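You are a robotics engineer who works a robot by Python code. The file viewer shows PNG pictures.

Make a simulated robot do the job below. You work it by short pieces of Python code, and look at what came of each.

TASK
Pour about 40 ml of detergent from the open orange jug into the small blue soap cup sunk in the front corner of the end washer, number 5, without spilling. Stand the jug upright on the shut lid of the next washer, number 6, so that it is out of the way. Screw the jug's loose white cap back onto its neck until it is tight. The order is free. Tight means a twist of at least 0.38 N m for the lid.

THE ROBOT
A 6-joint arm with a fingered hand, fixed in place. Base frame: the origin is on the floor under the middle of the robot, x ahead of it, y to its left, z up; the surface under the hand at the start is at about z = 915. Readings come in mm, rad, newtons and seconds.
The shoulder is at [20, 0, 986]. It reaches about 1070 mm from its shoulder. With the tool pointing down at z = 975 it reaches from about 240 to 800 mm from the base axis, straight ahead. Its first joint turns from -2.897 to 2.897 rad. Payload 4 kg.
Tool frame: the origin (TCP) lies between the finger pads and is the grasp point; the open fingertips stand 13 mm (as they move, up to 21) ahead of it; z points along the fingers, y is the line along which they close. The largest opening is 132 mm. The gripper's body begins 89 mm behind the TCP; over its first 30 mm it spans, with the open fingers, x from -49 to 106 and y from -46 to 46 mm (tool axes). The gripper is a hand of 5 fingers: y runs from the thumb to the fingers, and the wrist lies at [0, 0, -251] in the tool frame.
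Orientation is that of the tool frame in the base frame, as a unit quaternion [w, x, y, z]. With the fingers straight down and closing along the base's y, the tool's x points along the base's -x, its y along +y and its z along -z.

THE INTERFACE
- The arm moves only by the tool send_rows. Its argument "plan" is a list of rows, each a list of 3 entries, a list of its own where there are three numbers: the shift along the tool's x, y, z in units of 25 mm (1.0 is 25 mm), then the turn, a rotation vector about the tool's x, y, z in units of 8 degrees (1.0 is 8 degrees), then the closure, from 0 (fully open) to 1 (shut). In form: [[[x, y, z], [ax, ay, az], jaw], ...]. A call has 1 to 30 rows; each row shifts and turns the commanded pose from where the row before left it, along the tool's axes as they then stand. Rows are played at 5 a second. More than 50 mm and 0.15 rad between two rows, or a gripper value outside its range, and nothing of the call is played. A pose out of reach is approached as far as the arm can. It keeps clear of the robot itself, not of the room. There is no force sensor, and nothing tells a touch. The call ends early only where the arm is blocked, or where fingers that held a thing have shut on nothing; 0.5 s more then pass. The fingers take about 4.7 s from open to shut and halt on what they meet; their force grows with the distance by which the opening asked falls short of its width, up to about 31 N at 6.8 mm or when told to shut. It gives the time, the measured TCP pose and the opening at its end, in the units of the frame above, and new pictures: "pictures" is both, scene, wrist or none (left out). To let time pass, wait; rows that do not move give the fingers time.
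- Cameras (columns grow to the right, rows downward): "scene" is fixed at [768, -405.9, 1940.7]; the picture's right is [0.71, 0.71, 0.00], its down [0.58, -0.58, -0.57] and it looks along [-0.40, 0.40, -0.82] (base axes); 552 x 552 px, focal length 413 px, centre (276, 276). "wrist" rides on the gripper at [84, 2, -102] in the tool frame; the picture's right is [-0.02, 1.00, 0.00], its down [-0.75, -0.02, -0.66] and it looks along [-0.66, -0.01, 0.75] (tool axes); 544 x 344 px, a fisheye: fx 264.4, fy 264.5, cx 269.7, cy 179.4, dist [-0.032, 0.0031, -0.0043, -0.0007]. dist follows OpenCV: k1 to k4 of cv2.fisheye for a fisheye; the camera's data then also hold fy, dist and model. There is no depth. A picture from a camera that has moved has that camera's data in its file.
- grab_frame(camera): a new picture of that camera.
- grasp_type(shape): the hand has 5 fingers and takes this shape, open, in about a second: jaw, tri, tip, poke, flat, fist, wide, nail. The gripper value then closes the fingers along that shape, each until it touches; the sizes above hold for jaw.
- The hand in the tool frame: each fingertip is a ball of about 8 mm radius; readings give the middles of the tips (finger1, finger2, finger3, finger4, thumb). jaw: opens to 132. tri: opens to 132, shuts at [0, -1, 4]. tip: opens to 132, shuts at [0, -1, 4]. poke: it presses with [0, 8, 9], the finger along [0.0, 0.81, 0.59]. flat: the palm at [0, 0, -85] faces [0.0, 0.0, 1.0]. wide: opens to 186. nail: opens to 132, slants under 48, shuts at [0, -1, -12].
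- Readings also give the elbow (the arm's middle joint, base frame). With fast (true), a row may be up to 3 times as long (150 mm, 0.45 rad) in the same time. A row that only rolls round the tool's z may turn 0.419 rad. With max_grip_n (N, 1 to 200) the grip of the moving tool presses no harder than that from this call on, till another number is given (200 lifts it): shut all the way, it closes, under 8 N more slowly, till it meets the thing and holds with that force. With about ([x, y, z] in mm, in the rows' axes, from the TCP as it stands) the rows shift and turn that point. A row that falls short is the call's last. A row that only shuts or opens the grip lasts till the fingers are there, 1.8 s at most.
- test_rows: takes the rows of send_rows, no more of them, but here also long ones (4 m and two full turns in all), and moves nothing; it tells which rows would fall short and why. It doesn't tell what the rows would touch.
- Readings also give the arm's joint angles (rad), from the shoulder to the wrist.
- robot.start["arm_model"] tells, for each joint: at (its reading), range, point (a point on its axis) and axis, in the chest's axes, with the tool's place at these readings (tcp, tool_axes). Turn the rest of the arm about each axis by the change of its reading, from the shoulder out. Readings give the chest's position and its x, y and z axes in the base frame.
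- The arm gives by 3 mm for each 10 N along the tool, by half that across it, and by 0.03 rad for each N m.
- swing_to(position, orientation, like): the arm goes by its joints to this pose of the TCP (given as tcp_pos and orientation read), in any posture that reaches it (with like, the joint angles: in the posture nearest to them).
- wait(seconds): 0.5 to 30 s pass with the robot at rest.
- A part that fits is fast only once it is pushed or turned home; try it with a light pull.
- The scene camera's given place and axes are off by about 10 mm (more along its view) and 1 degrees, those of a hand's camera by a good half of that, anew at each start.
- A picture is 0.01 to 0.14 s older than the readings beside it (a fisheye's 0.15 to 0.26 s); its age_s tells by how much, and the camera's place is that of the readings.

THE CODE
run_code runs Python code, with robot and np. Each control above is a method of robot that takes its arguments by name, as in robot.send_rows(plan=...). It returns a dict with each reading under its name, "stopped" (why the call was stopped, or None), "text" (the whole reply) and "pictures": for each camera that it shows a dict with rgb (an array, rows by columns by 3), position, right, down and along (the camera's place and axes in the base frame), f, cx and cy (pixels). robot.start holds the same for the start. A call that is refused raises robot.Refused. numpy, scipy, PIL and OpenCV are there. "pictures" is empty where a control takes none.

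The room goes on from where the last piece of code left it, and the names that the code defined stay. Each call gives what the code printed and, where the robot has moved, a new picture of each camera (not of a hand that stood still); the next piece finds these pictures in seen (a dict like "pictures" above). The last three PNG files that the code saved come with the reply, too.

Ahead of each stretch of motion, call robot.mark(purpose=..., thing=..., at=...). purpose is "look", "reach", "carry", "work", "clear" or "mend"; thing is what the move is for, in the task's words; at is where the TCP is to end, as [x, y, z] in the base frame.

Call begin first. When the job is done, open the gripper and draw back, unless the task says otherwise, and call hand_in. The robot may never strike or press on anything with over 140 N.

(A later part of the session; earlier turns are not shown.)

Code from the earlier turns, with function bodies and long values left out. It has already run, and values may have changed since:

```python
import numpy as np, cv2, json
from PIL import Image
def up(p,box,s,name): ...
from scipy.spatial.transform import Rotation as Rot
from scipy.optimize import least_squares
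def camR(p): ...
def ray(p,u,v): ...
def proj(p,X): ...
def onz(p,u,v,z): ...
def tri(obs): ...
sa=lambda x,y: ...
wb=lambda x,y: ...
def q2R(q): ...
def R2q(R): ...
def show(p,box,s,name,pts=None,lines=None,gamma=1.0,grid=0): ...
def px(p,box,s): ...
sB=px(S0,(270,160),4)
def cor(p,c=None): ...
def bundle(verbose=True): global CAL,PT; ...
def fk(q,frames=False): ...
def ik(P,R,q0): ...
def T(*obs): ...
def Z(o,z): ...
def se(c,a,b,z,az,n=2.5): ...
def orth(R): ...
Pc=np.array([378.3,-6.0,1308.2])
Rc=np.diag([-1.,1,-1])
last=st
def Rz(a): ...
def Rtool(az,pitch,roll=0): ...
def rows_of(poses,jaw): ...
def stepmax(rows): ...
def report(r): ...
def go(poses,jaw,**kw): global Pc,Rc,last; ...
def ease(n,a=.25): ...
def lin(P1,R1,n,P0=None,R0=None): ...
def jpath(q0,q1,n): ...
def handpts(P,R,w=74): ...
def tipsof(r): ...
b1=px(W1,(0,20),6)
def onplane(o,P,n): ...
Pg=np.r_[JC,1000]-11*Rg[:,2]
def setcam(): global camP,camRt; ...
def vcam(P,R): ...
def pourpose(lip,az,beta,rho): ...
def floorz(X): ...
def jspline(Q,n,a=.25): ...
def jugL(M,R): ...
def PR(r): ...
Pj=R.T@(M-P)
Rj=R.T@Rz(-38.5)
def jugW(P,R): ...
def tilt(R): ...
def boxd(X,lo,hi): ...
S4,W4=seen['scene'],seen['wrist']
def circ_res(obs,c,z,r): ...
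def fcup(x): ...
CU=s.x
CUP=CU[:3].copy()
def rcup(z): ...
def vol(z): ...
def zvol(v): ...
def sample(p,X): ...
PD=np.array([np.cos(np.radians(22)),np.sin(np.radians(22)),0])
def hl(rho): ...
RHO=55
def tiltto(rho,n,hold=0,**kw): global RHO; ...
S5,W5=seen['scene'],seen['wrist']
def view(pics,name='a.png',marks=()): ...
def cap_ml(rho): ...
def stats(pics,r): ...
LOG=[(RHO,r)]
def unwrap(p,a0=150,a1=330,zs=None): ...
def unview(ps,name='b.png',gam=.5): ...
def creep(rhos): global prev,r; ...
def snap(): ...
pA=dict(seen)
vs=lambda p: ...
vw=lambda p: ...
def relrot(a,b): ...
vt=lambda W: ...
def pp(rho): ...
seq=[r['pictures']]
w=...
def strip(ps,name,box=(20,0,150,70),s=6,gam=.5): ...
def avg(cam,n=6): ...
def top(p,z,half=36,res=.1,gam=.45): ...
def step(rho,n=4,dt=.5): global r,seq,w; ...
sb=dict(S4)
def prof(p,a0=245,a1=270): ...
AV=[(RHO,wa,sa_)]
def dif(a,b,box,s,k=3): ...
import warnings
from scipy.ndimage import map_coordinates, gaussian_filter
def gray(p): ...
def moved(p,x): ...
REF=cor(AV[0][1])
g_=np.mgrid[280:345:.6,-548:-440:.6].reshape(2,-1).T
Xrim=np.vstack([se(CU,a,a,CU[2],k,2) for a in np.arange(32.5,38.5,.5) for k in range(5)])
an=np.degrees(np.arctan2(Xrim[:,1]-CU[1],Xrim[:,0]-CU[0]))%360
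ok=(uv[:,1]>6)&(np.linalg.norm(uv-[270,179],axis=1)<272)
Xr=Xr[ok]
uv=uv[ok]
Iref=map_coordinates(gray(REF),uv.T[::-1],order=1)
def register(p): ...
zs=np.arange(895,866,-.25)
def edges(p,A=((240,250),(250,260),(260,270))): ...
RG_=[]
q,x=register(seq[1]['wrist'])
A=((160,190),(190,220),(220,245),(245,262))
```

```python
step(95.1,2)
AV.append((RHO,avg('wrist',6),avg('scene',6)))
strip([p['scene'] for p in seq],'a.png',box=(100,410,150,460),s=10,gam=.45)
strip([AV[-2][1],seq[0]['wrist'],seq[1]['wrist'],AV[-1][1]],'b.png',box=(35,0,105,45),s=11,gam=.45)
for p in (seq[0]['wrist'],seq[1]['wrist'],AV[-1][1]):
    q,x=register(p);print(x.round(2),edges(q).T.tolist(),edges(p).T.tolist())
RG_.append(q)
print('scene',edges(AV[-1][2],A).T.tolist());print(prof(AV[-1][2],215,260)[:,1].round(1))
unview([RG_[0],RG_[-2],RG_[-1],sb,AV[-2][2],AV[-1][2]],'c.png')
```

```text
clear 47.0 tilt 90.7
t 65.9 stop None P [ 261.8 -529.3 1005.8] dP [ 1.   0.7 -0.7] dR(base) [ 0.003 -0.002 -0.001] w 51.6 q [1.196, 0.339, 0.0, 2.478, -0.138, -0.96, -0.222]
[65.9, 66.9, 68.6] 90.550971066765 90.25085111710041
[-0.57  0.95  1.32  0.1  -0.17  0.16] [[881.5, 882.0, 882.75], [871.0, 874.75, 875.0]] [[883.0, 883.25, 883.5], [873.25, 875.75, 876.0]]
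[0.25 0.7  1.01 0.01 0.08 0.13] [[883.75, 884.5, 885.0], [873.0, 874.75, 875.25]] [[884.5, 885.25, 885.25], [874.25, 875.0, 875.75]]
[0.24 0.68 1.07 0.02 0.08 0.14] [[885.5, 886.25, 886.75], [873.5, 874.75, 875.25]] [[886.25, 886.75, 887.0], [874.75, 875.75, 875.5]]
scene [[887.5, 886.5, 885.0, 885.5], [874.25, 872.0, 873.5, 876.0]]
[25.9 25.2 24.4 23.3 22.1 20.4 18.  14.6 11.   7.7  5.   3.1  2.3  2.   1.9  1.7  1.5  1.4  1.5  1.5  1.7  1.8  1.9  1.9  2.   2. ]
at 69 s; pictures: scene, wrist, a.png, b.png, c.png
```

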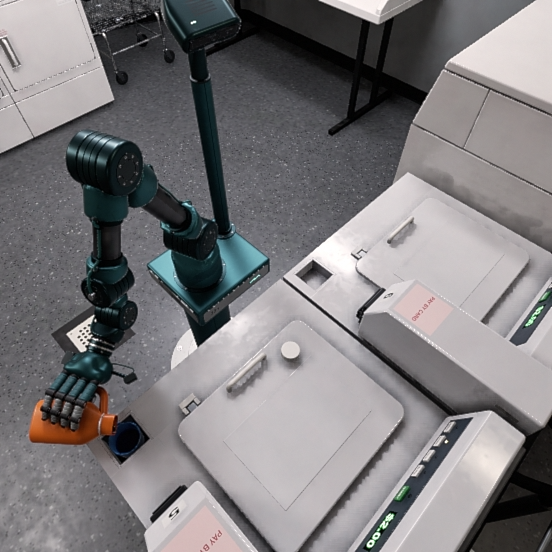

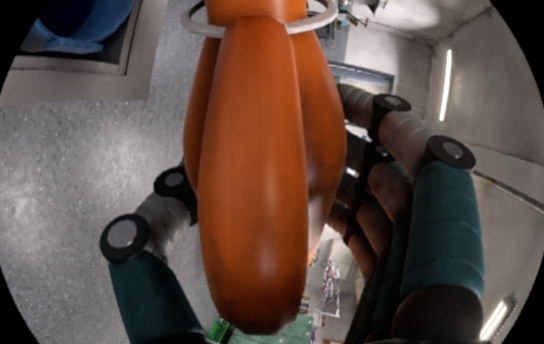

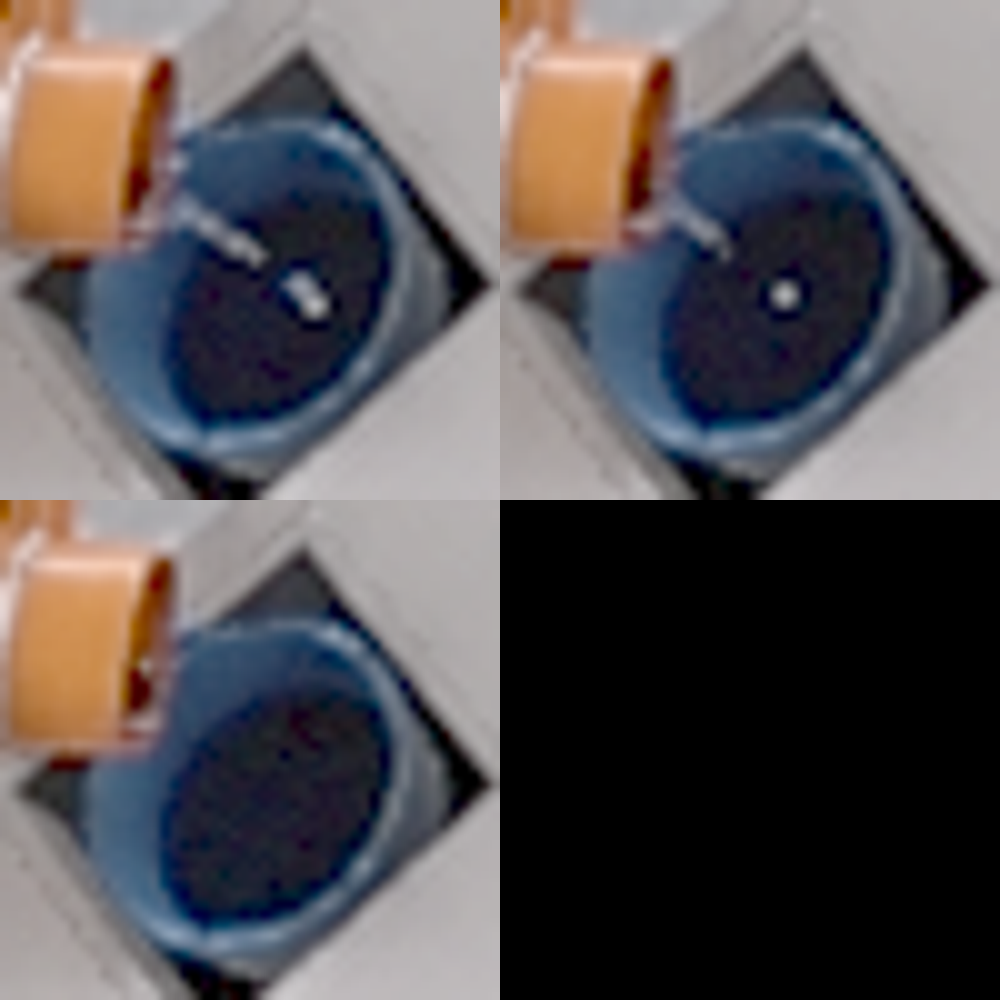

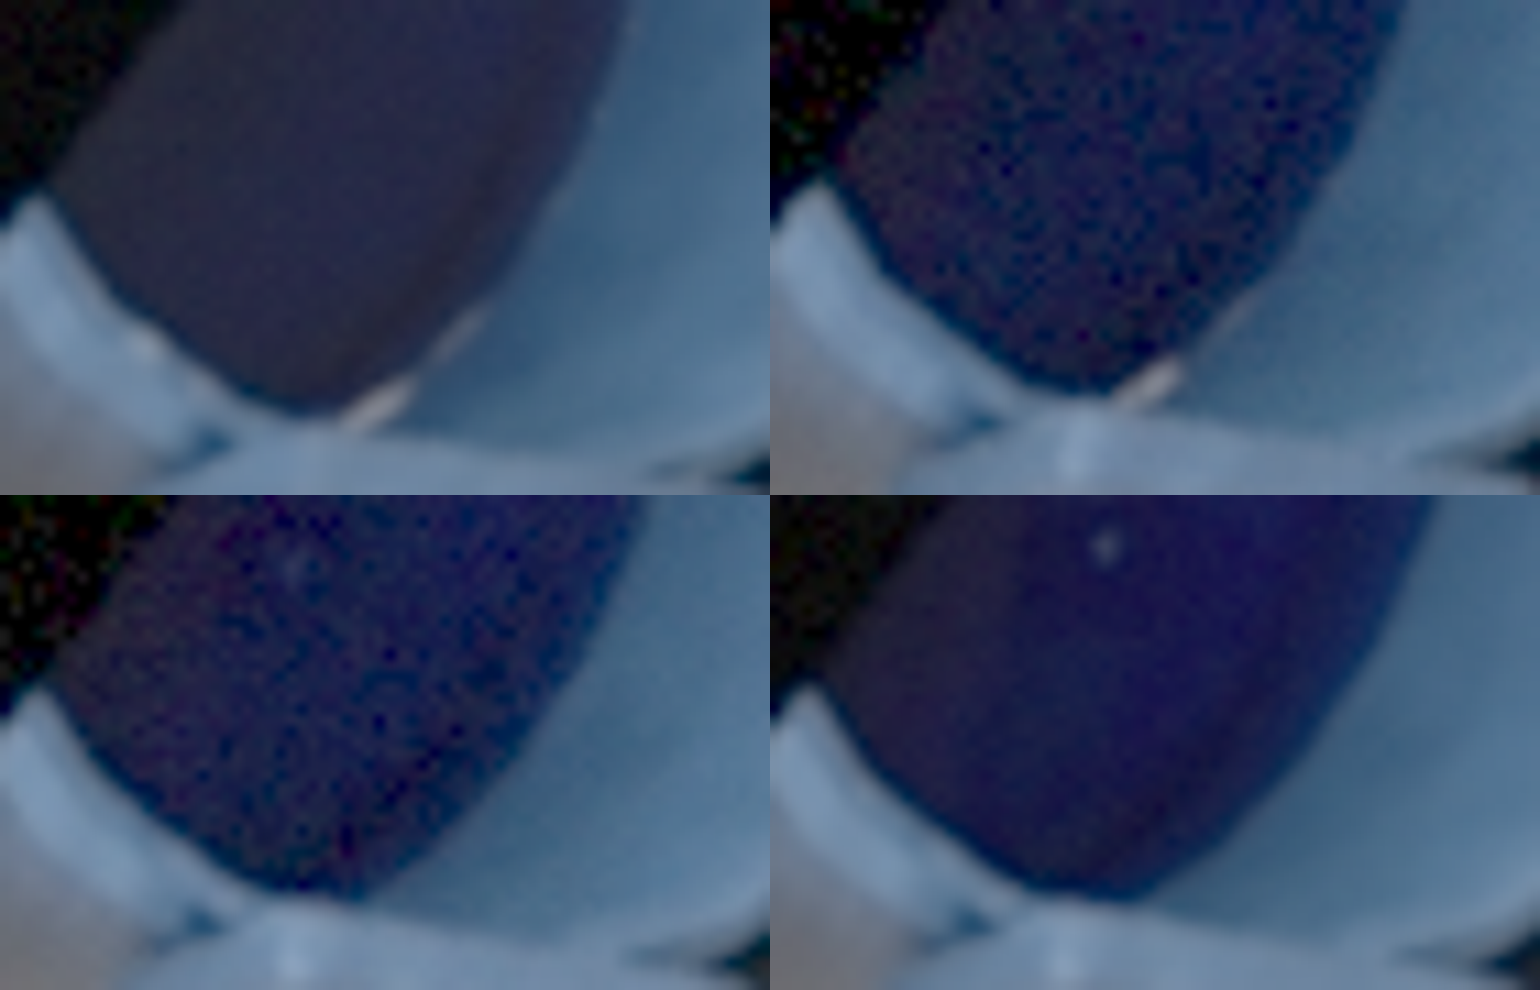

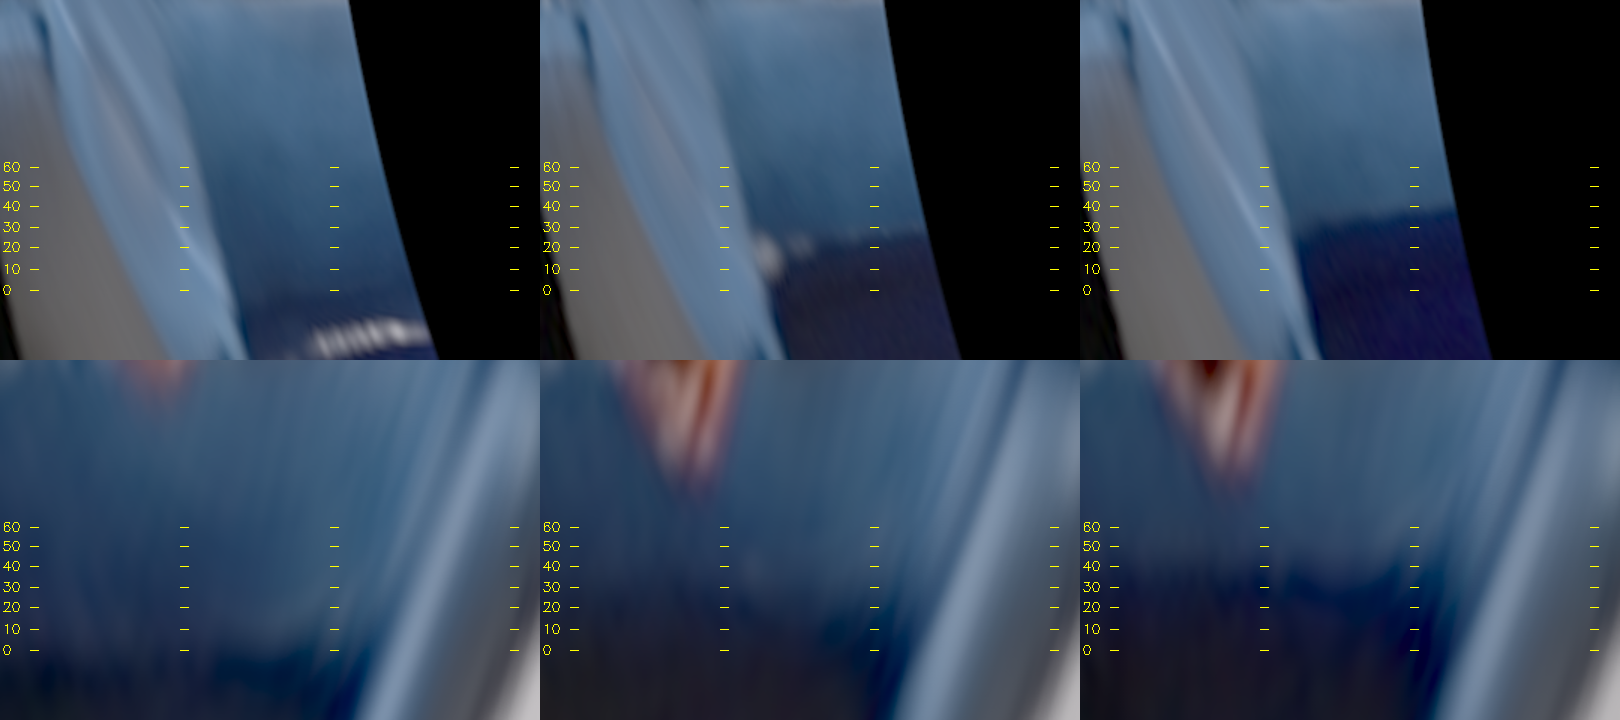

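```python
def pp(rho): return pourpose(CUP-PD*1+[0,0,hl(rho)],-64,16,rho)
robot.mark(purpose='work',thing='end the pour over the blue soap cup',at=pp(55)[0].round().tolist())
r=tiltto(55,15)
```

```text
clear 24.0 tilt 52.9
t 72.4 stop None P [ 260.9 -512.   976.3] dP [ 0.9 -0.1 -1.2] dR(base) [-0.002  0.004  0.001] w 51.6 q [1.173, 0.4, 0.0, 2.543, -0.115, -1.089, 0.49]
at 72 s; pictures: scene, wrist
```

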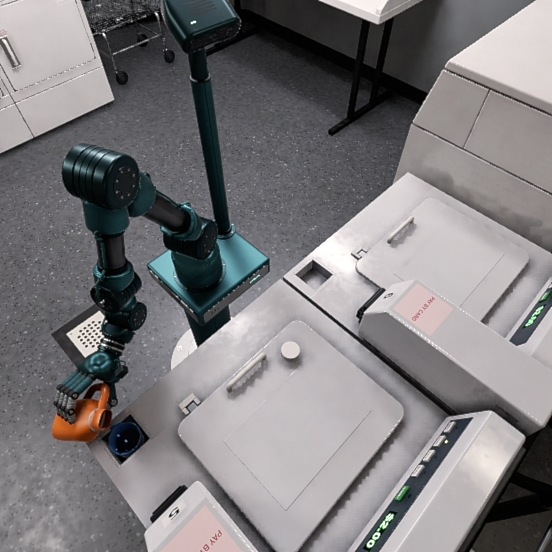

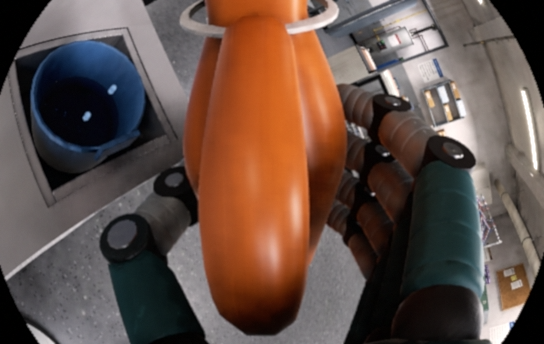

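```python
W6=avg('wrist',5);S6=avg('scene',5);r6=last
show(W6,(0,20,190,220),6,'a.png',gamma=.5)
unview([W4,W6,S6],'b.png')
show(S6,(40,360,200,500),7,'c.png',gamma=.7)
A2=((240,260),(260,280),(280,300),(300,320))
print(edges(W4,A2).T.tolist(),edges(W6,A2).T.tolist(),edges(S6,A).T.tolist());print(prof(S6,215,260)[:,1].round(1))
```

```text
[[873.75, 873.5, 873.5, 873.75], [870.5, 870.75, 871.5, 872.0]] [[888.25, 889.5, 889.5, 891.0], [870.25, 875.75, 877.75, 868.0]] [[888.25, 879.0, 885.75, 877.0], [871.5, 874.25, 871.75, 873.75]]
[26.5 25.9 25.1 24.  23.2 22.5 21.6 20.3 18.6 16.6 14.1 11.4  9.   7.1  5.5  4.   2.7  1.9  1.7  2.   2.5  2.9  3.1  3.2  3.2  3.2]
at 72 s; pictures: a.png, b.png, c.png
```

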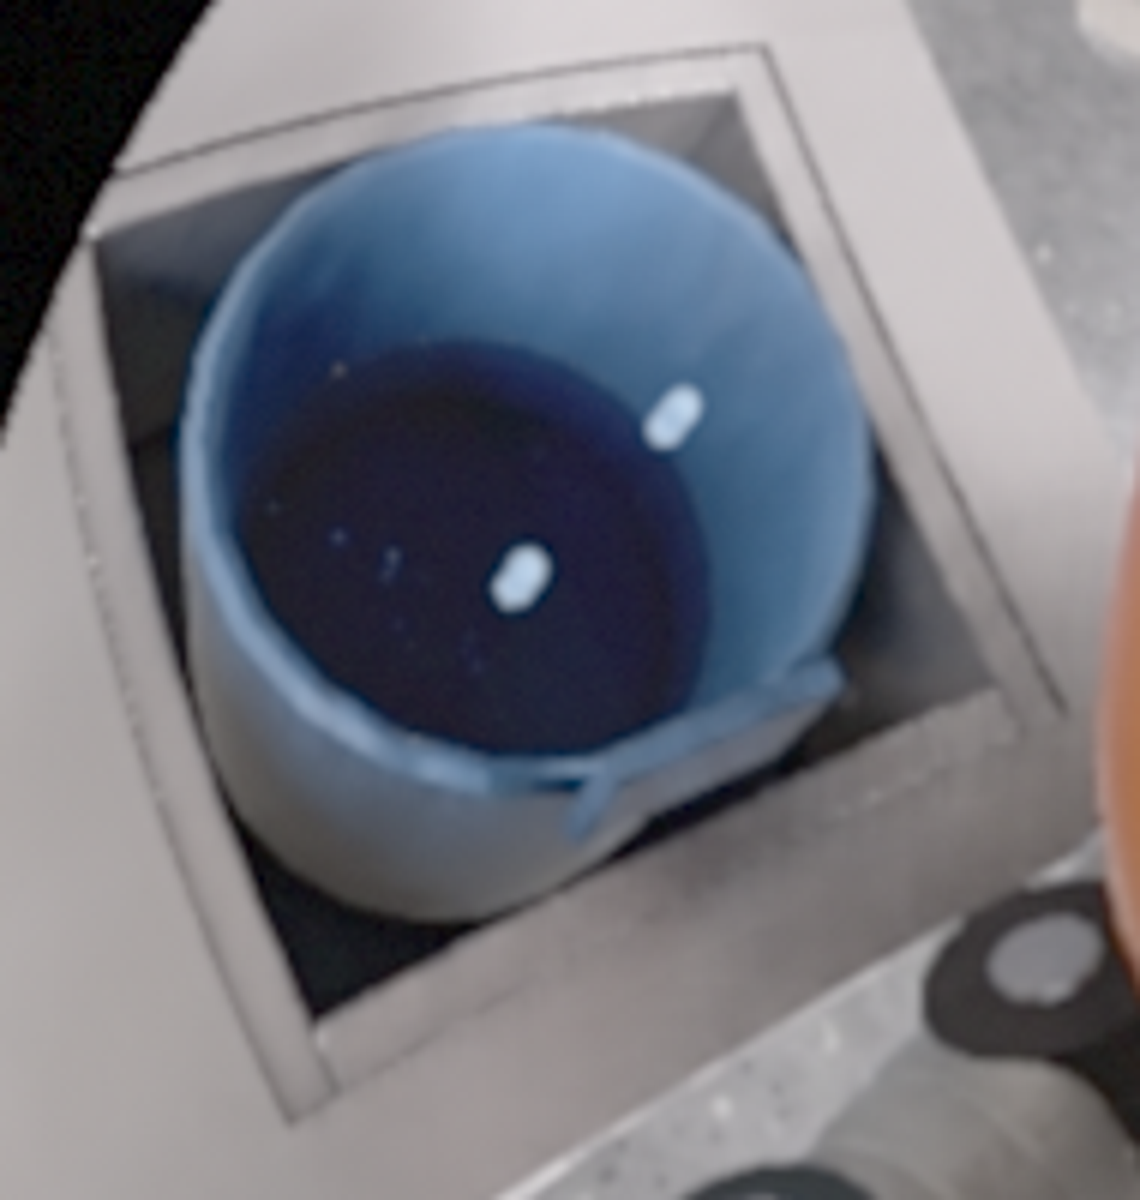

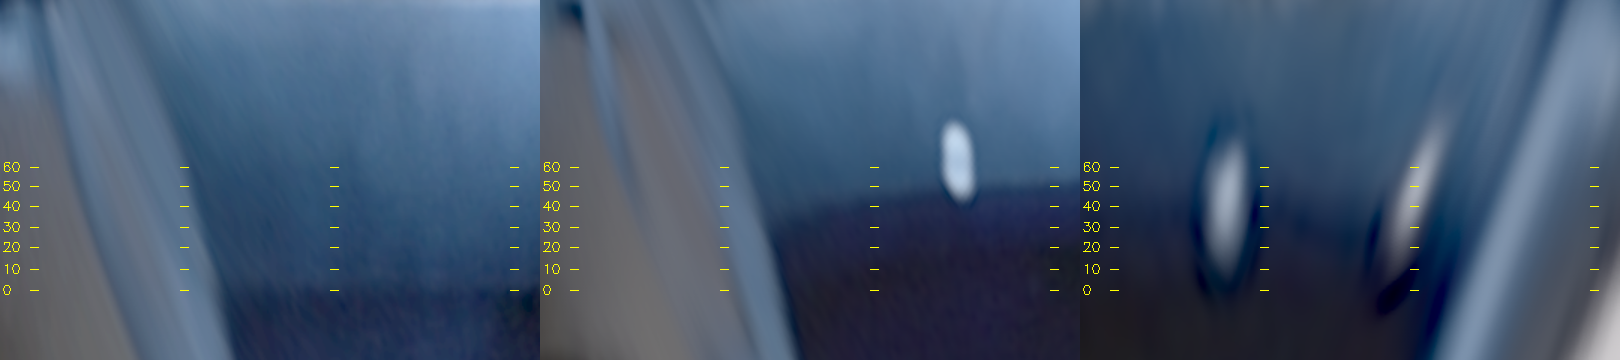

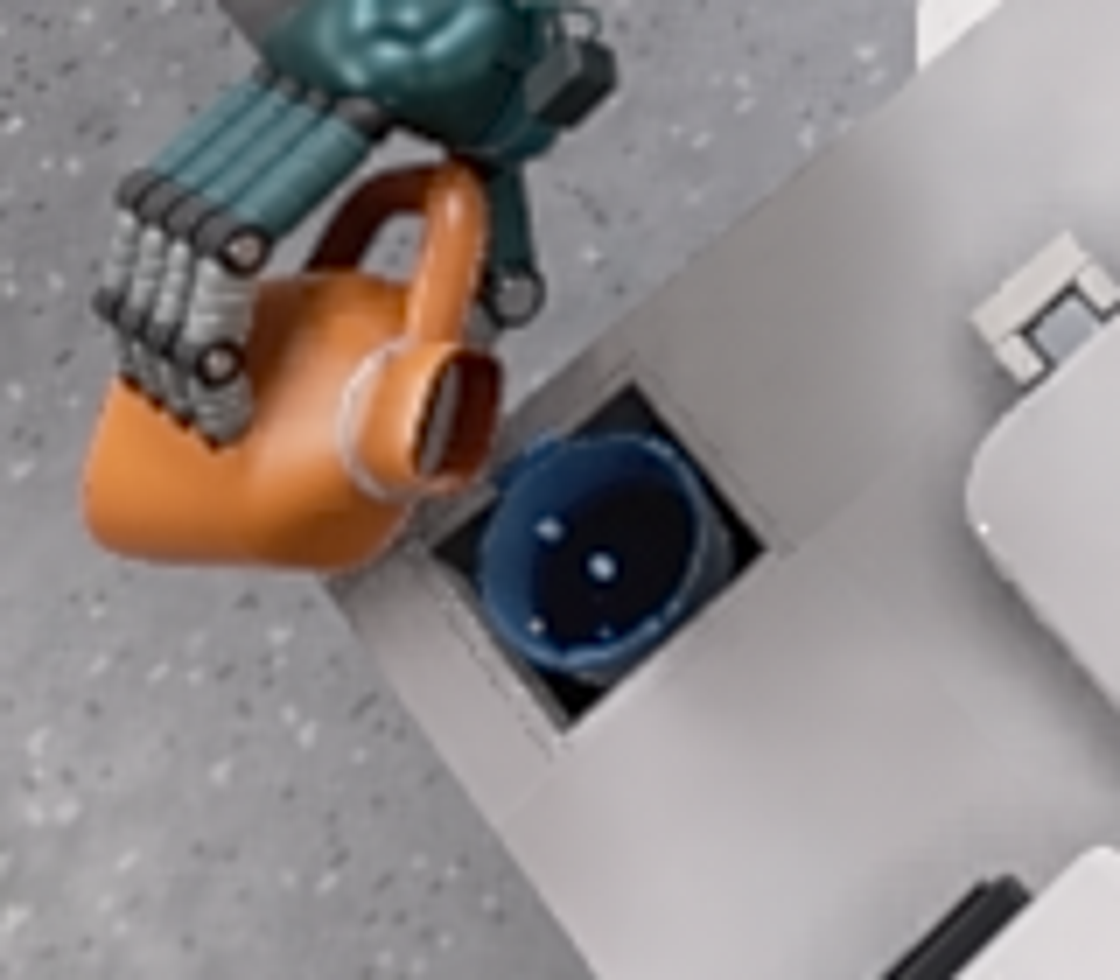

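```python
w6=px(W6,(0,20),6)
ob=[(PT['h1'],w6(997,688)),(PT['h2'],w6(312,1024)),(PT['h3'],w6(90,240)),(PT['h4'],w6(736,91))]
s=least_squares(lambda x:np.r_[np.concatenate([(proj(moved(W6,x),X)[0]-o[1:])/.4 for X,o in ob]),x/[1,1,1,.15,.15,.15]],np.zeros(6));e=edges(moved(W6,s.x),((225,240),)+A2)[:,0];print(s.x,e,vol(e))
for n,p in[('lid6 left',(346,432)),('lid6 side',(420,490)),('lid6 front',(400,362)),('lid6 farcorner',(640,152)),('panel',(496,457)),('panel far',(937,378))]: print(n,Z(sB(*p),930))
print('panel5',T(b1(470,105),sa(1205,125)),Z(b1(470,105),930),Z(sa(770,555),930))
print('box6 top',Z(sB(465,607),1075),Z(sB(583,478),1075))
JT=np.array([482,385.]);az6=np.degrees(np.arctan2(JT[1],JT[0]-20))
R6=Rtool(az6-.5,15);P6=np.r_[JT-(R6@Pj)[:2],Pg[2]-1]
qc,_=ik(Pc,Rc,last['joint angles'])
Q=[qc]
for P,R in[(np.array([335,-455,1075.]),Rtool(-55,15,-20)),(np.array([480,-280,1125.]),Rtool(-31.3,15,0)),(np.array([540,130,1160.]),Rtool(14,15)),(P6+[5,-30,115],Rtool(az6-3,15)),(P6+[0,0,25],R6)]:
    q,e=ik(P,R,Q[-1]);Q.append(q);print(q,round(e,3))
path=jspline(Q,52,a=.2);path[-1]=(P6+[0,0,25],R6)
BOX=[((530,-510,915),(600,-432,1018)),((560,-545,915),(900,-405,1080)),((530,155,915),(600,237,1018)),((560,120,915),(900,265,1080)),((432,425,915),(452,565,963)),((430,-232,915),(450,-98,963)),((455,-78,915),(510,-22,958))]
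for P,R in path[::3]:
    X=np.vstack([jugW(P,R),handpts(P,R,55)]);print(P.round(),round(tilt(R)),(X[:,2]-floorz(X)).min().round(),[int(boxd(X,*b)) for b in BOX])
print(stepmax(rows_of(path,1)))
```

```text
[-0.883 -0.243 -1.852  0.085  0.136  0.024] [886.5  887.5  887.75 887.   888.25] [36.678 39.639 40.382 38.156 41.872]
lid6 left [430.942 295.571 930.   ]
lid6 side [502.468 291.97  930.   ]
lid6 front [418.905 378.574 930.   ]
lid6 farcorner [425.379 709.559 930.   ]
panel [524.869 356.008 930.   ]
panel far [723.925 658.444 930.   ]
panel5 (array([524.781, -18.964, 946.079]), [0.8, 0.8]) [525.935 -16.376 930.   ] [ 520.702 -313.79   930.   ]
box6 top [ 611.595  141.47  1075.   ] [ 609.136  271.223 1075.   ]
[ 0.976  0.132  0.     2.496 -0.022 -0.795  1.202] 0.0
[ 0.548 -0.005  0.     2.46  -0.002 -0.623  1.569] 0.0
[-0.245 -0.074  0.     2.406  0.001 -0.5    1.572] 0.0
[-0.638  0.087  0.     2.379 -0.005 -0.633  1.567] 0.0
[-0.687  0.308  0.     2.444  0.002 -0.919  1.573] 0.0
[ 261. -512.  978.] 53 12.0 [178, 207, 609, 588, 848, 239, 378]
[ 269. -508.  993.] 48 29.0 [176, 203, 609, 586, 850, 246, 383]
[ 287. -496. 1023.] 37 26.0 [180, 196, 610, 583, 842, 236, 374]
[ 317. -470. 1062.] 24 63.0 [168, 182, 577, 557, 816, 216, 350]
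[ 366. -427. 1090.] 13 92.0 [127, 144, 528, 502, 776, 187, 312]
[ 420. -368. 1109.] 5 102.0 [76, 93, 469, 436, 724, 127, 270]
[ 468. -300. 1122.] 0 118.0 [104, 88, 406, 368, 666, 93, 207]
[ 507. -227. 1131.] 0 127.0 [175, 145, 343, 296, 607, 98, 152]
[ 535. -148. 1139.] 0 134.0 [243, 208, 273, 220, 544, 115, 115]
[ 550.  -65. 1146.] 0 141.0 [321, 283, 195, 142, 478, 132, 115]
[ 554.   18. 1152.] 0 147.0 [402, 365, 120, 68, 403, 171, 125]
[ 546.   99. 1158.] 0 153.0 [482, 447, 70, 5, 329, 221, 162]
[ 529.  181. 1160.] 0 156.0 [554, 522, 69, 8, 254, 270, 220]
[ 505.  270. 1148.] 0 144.0 [629, 599, 60, 13, 171, 326, 267]
[ 485.  337. 1123.] 0 119.0 [685, 658, 82, 49, 105, 369, 303]
[ 481.  365. 1082.] 0 78.0 [707, 683, 82, 68, 56, 380, 309]
[ 479.  374. 1041.] 0 37.0 [714, 692, 83, 76, 23, 379, 306]
[ 478.  375. 1027.] 0 22.0 [716, 693, 85, 78, 21, 379, 305]
(np.float64(31.29296410515466), np.float64(0.0793032961540636))
at 72 s; pictures: none, as the robot has not moved
```

```python
Q[3],_=ik(np.array([522,130,1172.]),Rtool(14.5,15),Q[3]);Q[4],_=ik(P6+[2,-12,95],Rtool(az6-1.5,15),Q[4])
path=jspline(Q[:5],30,a=.18)
print(np.min([[int(boxd(np.vstack([jugW(P,R),handpts(P,R,55)]),*b)) for b in BOX] for P,R in path],0))
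rows=rows_of(path,1);sm=stepmax(rows);print(sm)
assert sm[0]<50 and sm[1]<.15
robot.mark(purpose='carry',thing='orange jug to the lid of washer 6',at=P6.round().tolist())
r=go(path,1)
```

```text
[ 75  82  56   7  69  92 119]
(np.float64(45.4245528336864), np.float64(0.13487812230509313))
t 78.9 stop None P [ 479.   361.9 1095.7] dP [-0.9 -1.5 -1.1] dR(base) [-0.008 -0.     0.004] w 51.6 q [-0.663, 0.14, 0.0, 2.386, -0.012, -0.691, 1.557]
at 79 s; pictures: scene, wrist
```

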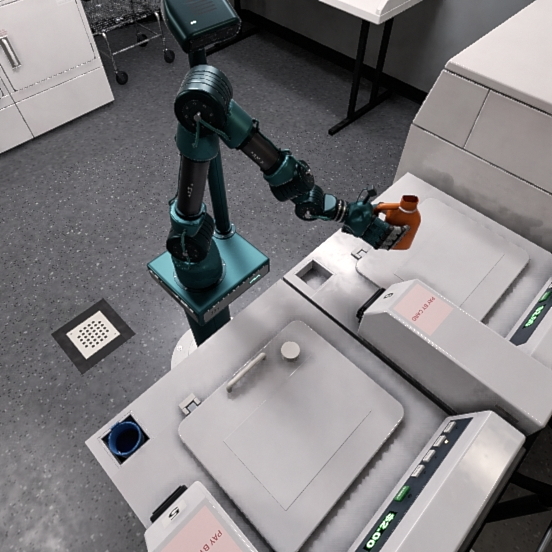

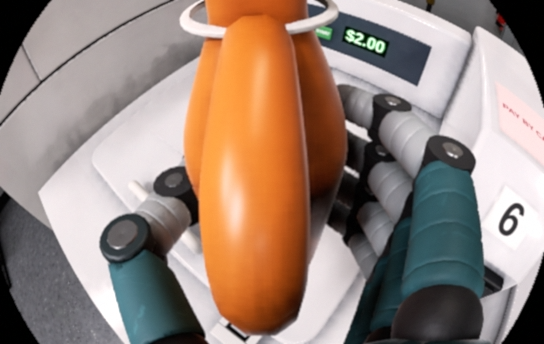

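```python
S7,W7=avg('scene',4),seen['wrist'];r7=last
P,R=PR(r7);L=jugL(P+R@Pj,R@Rj)
show(cor(S7),(330,170,450,300),8,'a.png',lines=[L[0],L[6],L[-2],se(JT,44,29,931,az6)],pts=tipsof(r7),gamma=.7)
show(cor(S7),(80,395,170,480),10,'b.png',gamma=.5)
show(cor(W7),(0,0,544,344),2.5,'c.png',pts=np.array([PT['six'],PT['hL6'],PT['latchA6']]),lines=[se(JT,44,29,931,az6)])
print(edges(S7,A).T.tolist());print(prof(S7,215,260)[:,1].round(1))
```

```text
[[888.0, 888.25, 884.5, 884.75], [873.5, 875.0, 874.75, 870.25]]
[39.7 39.3 38.6 37.  34.9 32.  28.1 23.4 18.7 14.6 11.1  8.2  6.4  5.3  4.5  3.8  3.2  3.   2.8  2.6  2.7  2.9  3.2  3.4  3.5  3.5]
at 79 s; pictures: a.png, b.png, c.png
```

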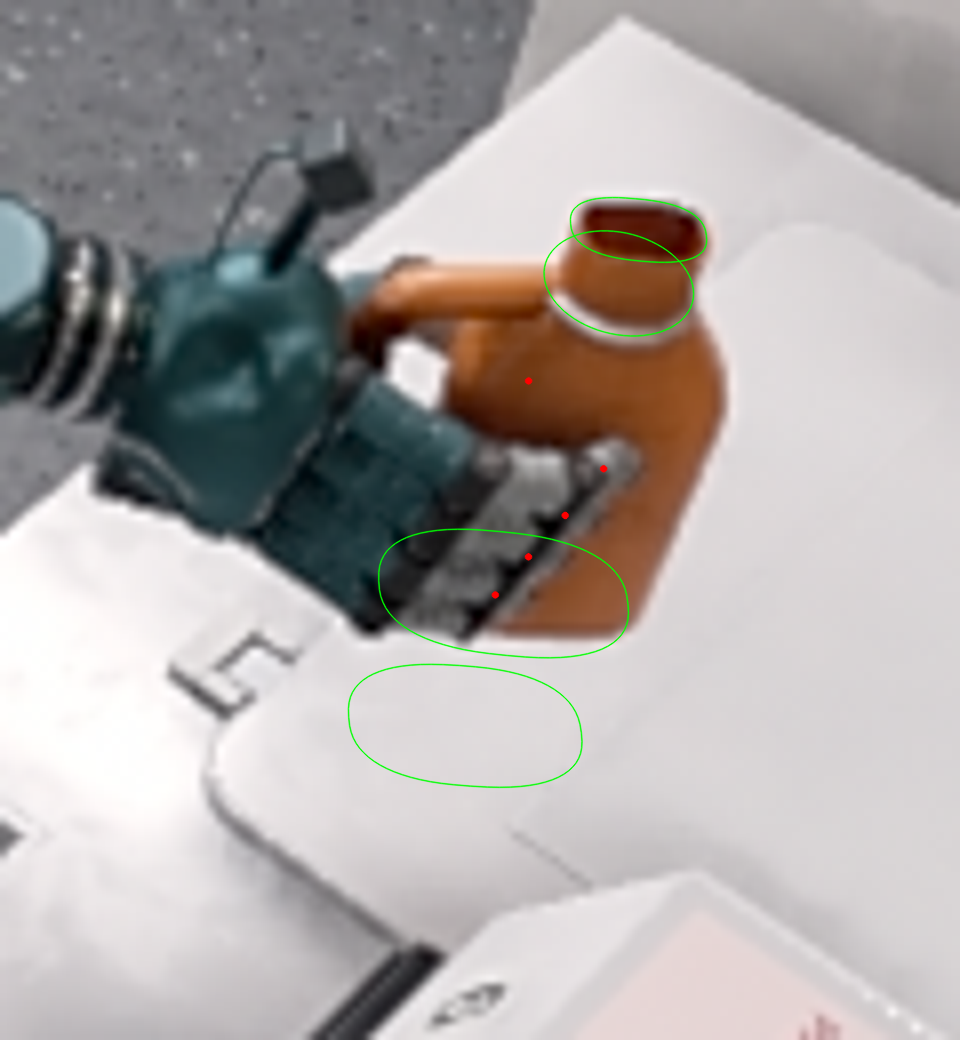

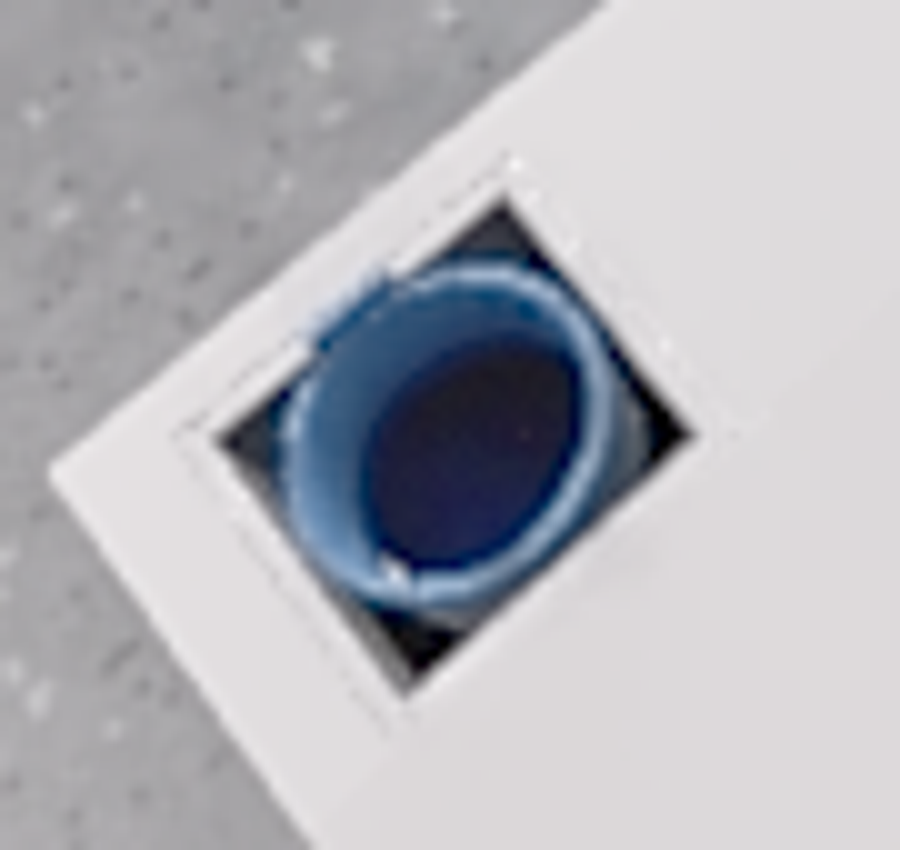

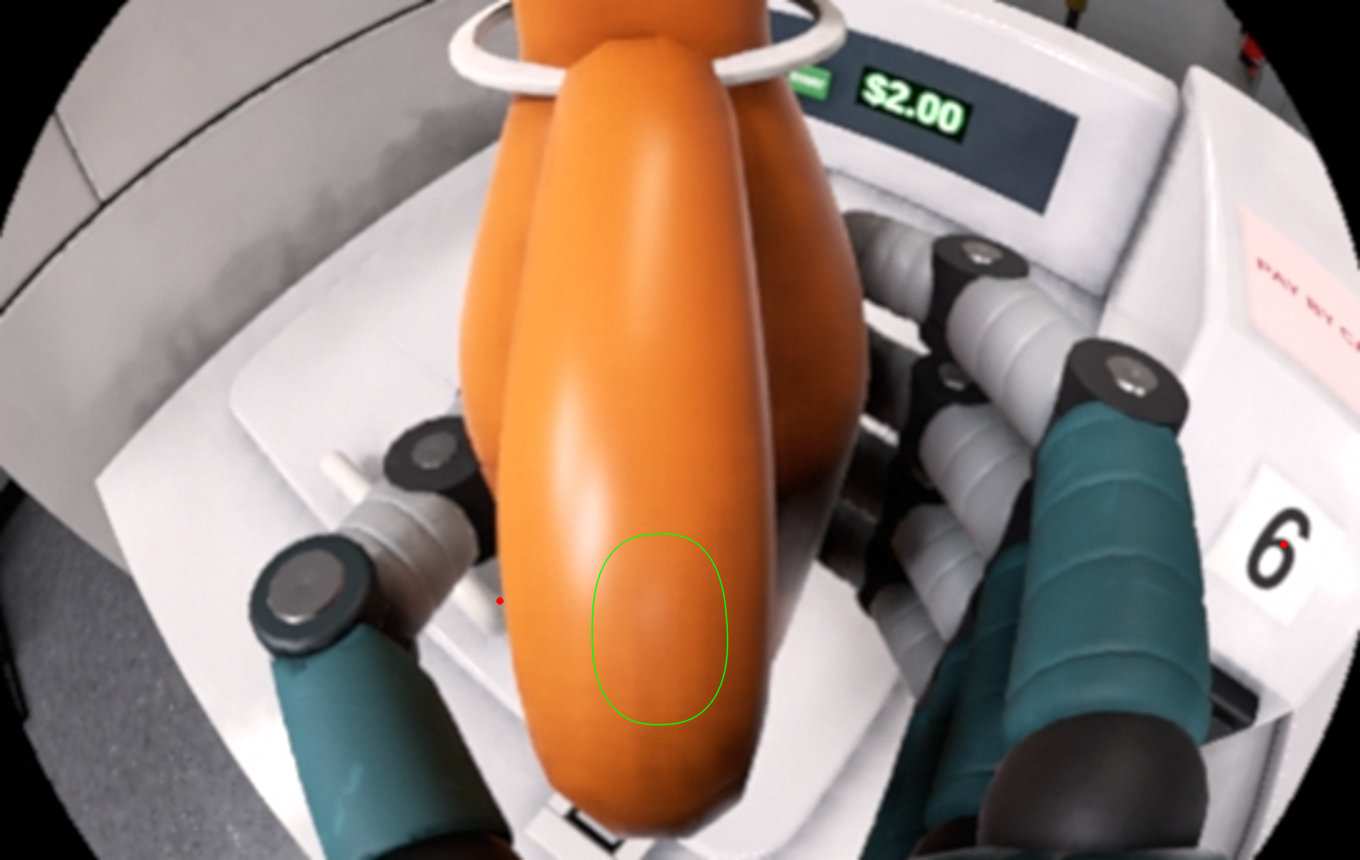

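```python
P0_=Pc.copy();w_=Rot.from_matrix(Rc.T@R6).as_rotvec();path=[]
for s in [.05,.18,.36,.54,.70,.82,.90,.95,.98,1.0]:
    k=min(1,s/.8);path.append((np.r_[P0_[:2]+(P6-P0_)[:2]*k,P0_[2]+(P6[2]-P0_[2])*s],Rc@Rot.from_rotvec(w_*k).as_matrix()))
robot.mark(purpose='carry',thing='orange jug onto the lid of washer 6',at=P6.round().tolist())
r=go(path,1);print(r['fingertips'])
```

```text
t 81.2 stop None P [ 479.7  376.7 1002.4] dP [1.8 1.3 0.6] dR(base) [ 0.002 -0.006 -0.002] w 51.4 q [-0.695, 0.374, 0.0, 2.459, 0.024, -1.005, 1.592]
[[35.1, 30.6, 5.6], [11.2, 31.2, 5.2], [-11.9, 30.9, 4.6], [-35.1, 29.3, 5.0], [0.2, -38.9, 2.9]]
at 81 s; pictures: scene, wrist
```

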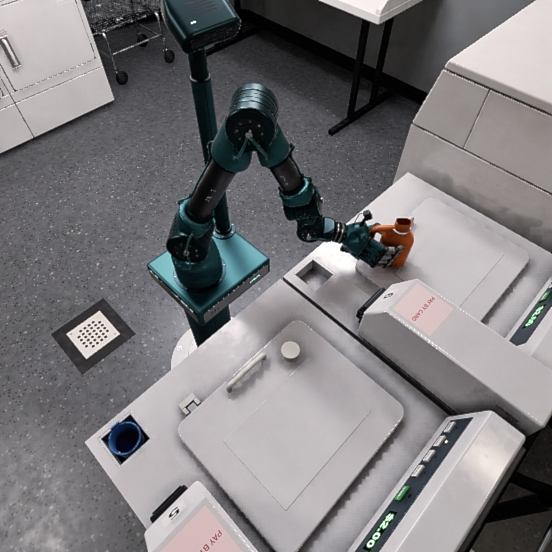

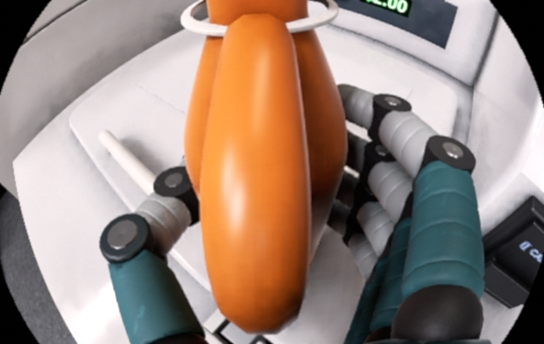

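```python
S8,W8=seen['scene'],seen['wrist'];r8=last
f6=Rtool(az6,0)[:,2];Pb=P6-68*f6+[0,0,85];Rb=Rtool(az6-.5,28)
robot.mark(purpose='clear',thing='orange jug',at=Pb.round().tolist())
qc,_=ik(Pc,Rc,last['joint angles'])
q1,e1=ik(P6-22*R6[:,2]+[0,0,8],R6,qc);q2,e2=ik(Pb,Rb,qc);print(q1,q2,e1,e2)
path=[(Pc,Rc)]+jspline([qc,q1,q2],9)
r=go(path,[.22]+[.15]*9)
```

```text
[-0.687  0.309  0.     2.511  0.002 -0.988  1.573] [-0.685 -0.02   0.     2.421 -0.001 -0.342  1.57 ] 4.4841975575443867e-13 2.6093226857129236e-13
t 85.4 stop None P [ 425.   330.2 1086.8] dP [-0.7 -1.6 -0. ] dR(base) [ 0.001 -0.002  0.002] w 110.1 q [-0.679, -0.021, 0.0, 2.421, -0.009, -0.342, 1.564]
at 85 s; pictures: scene, wrist
```

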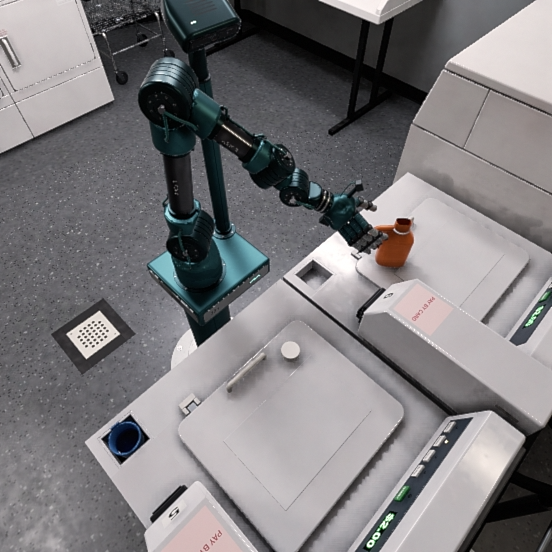

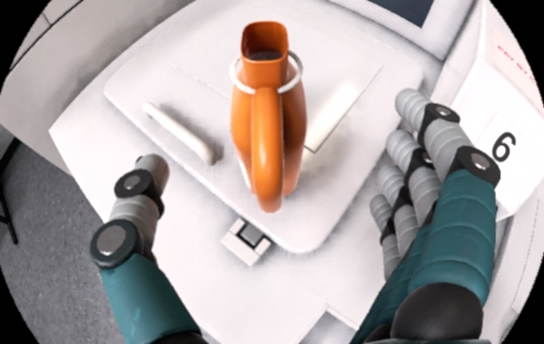

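```python
S9,W9=avg('scene',4),avg('wrist',4);r9=last
show(W9,(215,10,320,110),11,'a.png')
show(S9,(370,205,430,275),14,'b.png')
show(cor(W9),(0,0,544,344),2.5,'c.png',pts=np.array([PT[k] for k in('six','hL6','latchA6','g3')]))
```

```text
Traceback (most recent call last):
  File "code54", line 3, in <module>
    show(W9,(215,10,320,110),11,'a.png')
    ~~~~^^^^^^^^^^^^^^^^^^^^^^^^^^^^^^^^
  File "code3", line 8, in show
    im=Image.fromarray(rgb).crop(box); im=np.array(im.resize((int(im.width*s),int(im.height*s)),Image.BICUBIC))
       ~~~~~~~~~~~~~~~^^^^^
TypeError: Cannot handle this data type: (1, 1, 3), <f4
at 85 s; pictures: none, as the robot has not moved
```

```python
_show=show
def show(p,*a,**k):
    if k.get('gamma',1)==1: k['gamma']=.999
    return _show(p,*a,**k)
show(W9,(215,10,320,110),11,'a.png')
show(S9,(370,205,430,275),14,'b.png')
show(cor(W9),(0,0,544,344),2.5,'c.png',pts=np.array([PT[k] for k in('six','hL6','latchA6','g3')]))
```

```text
at 85 s; pictures: a.png, b.png, c.png
```

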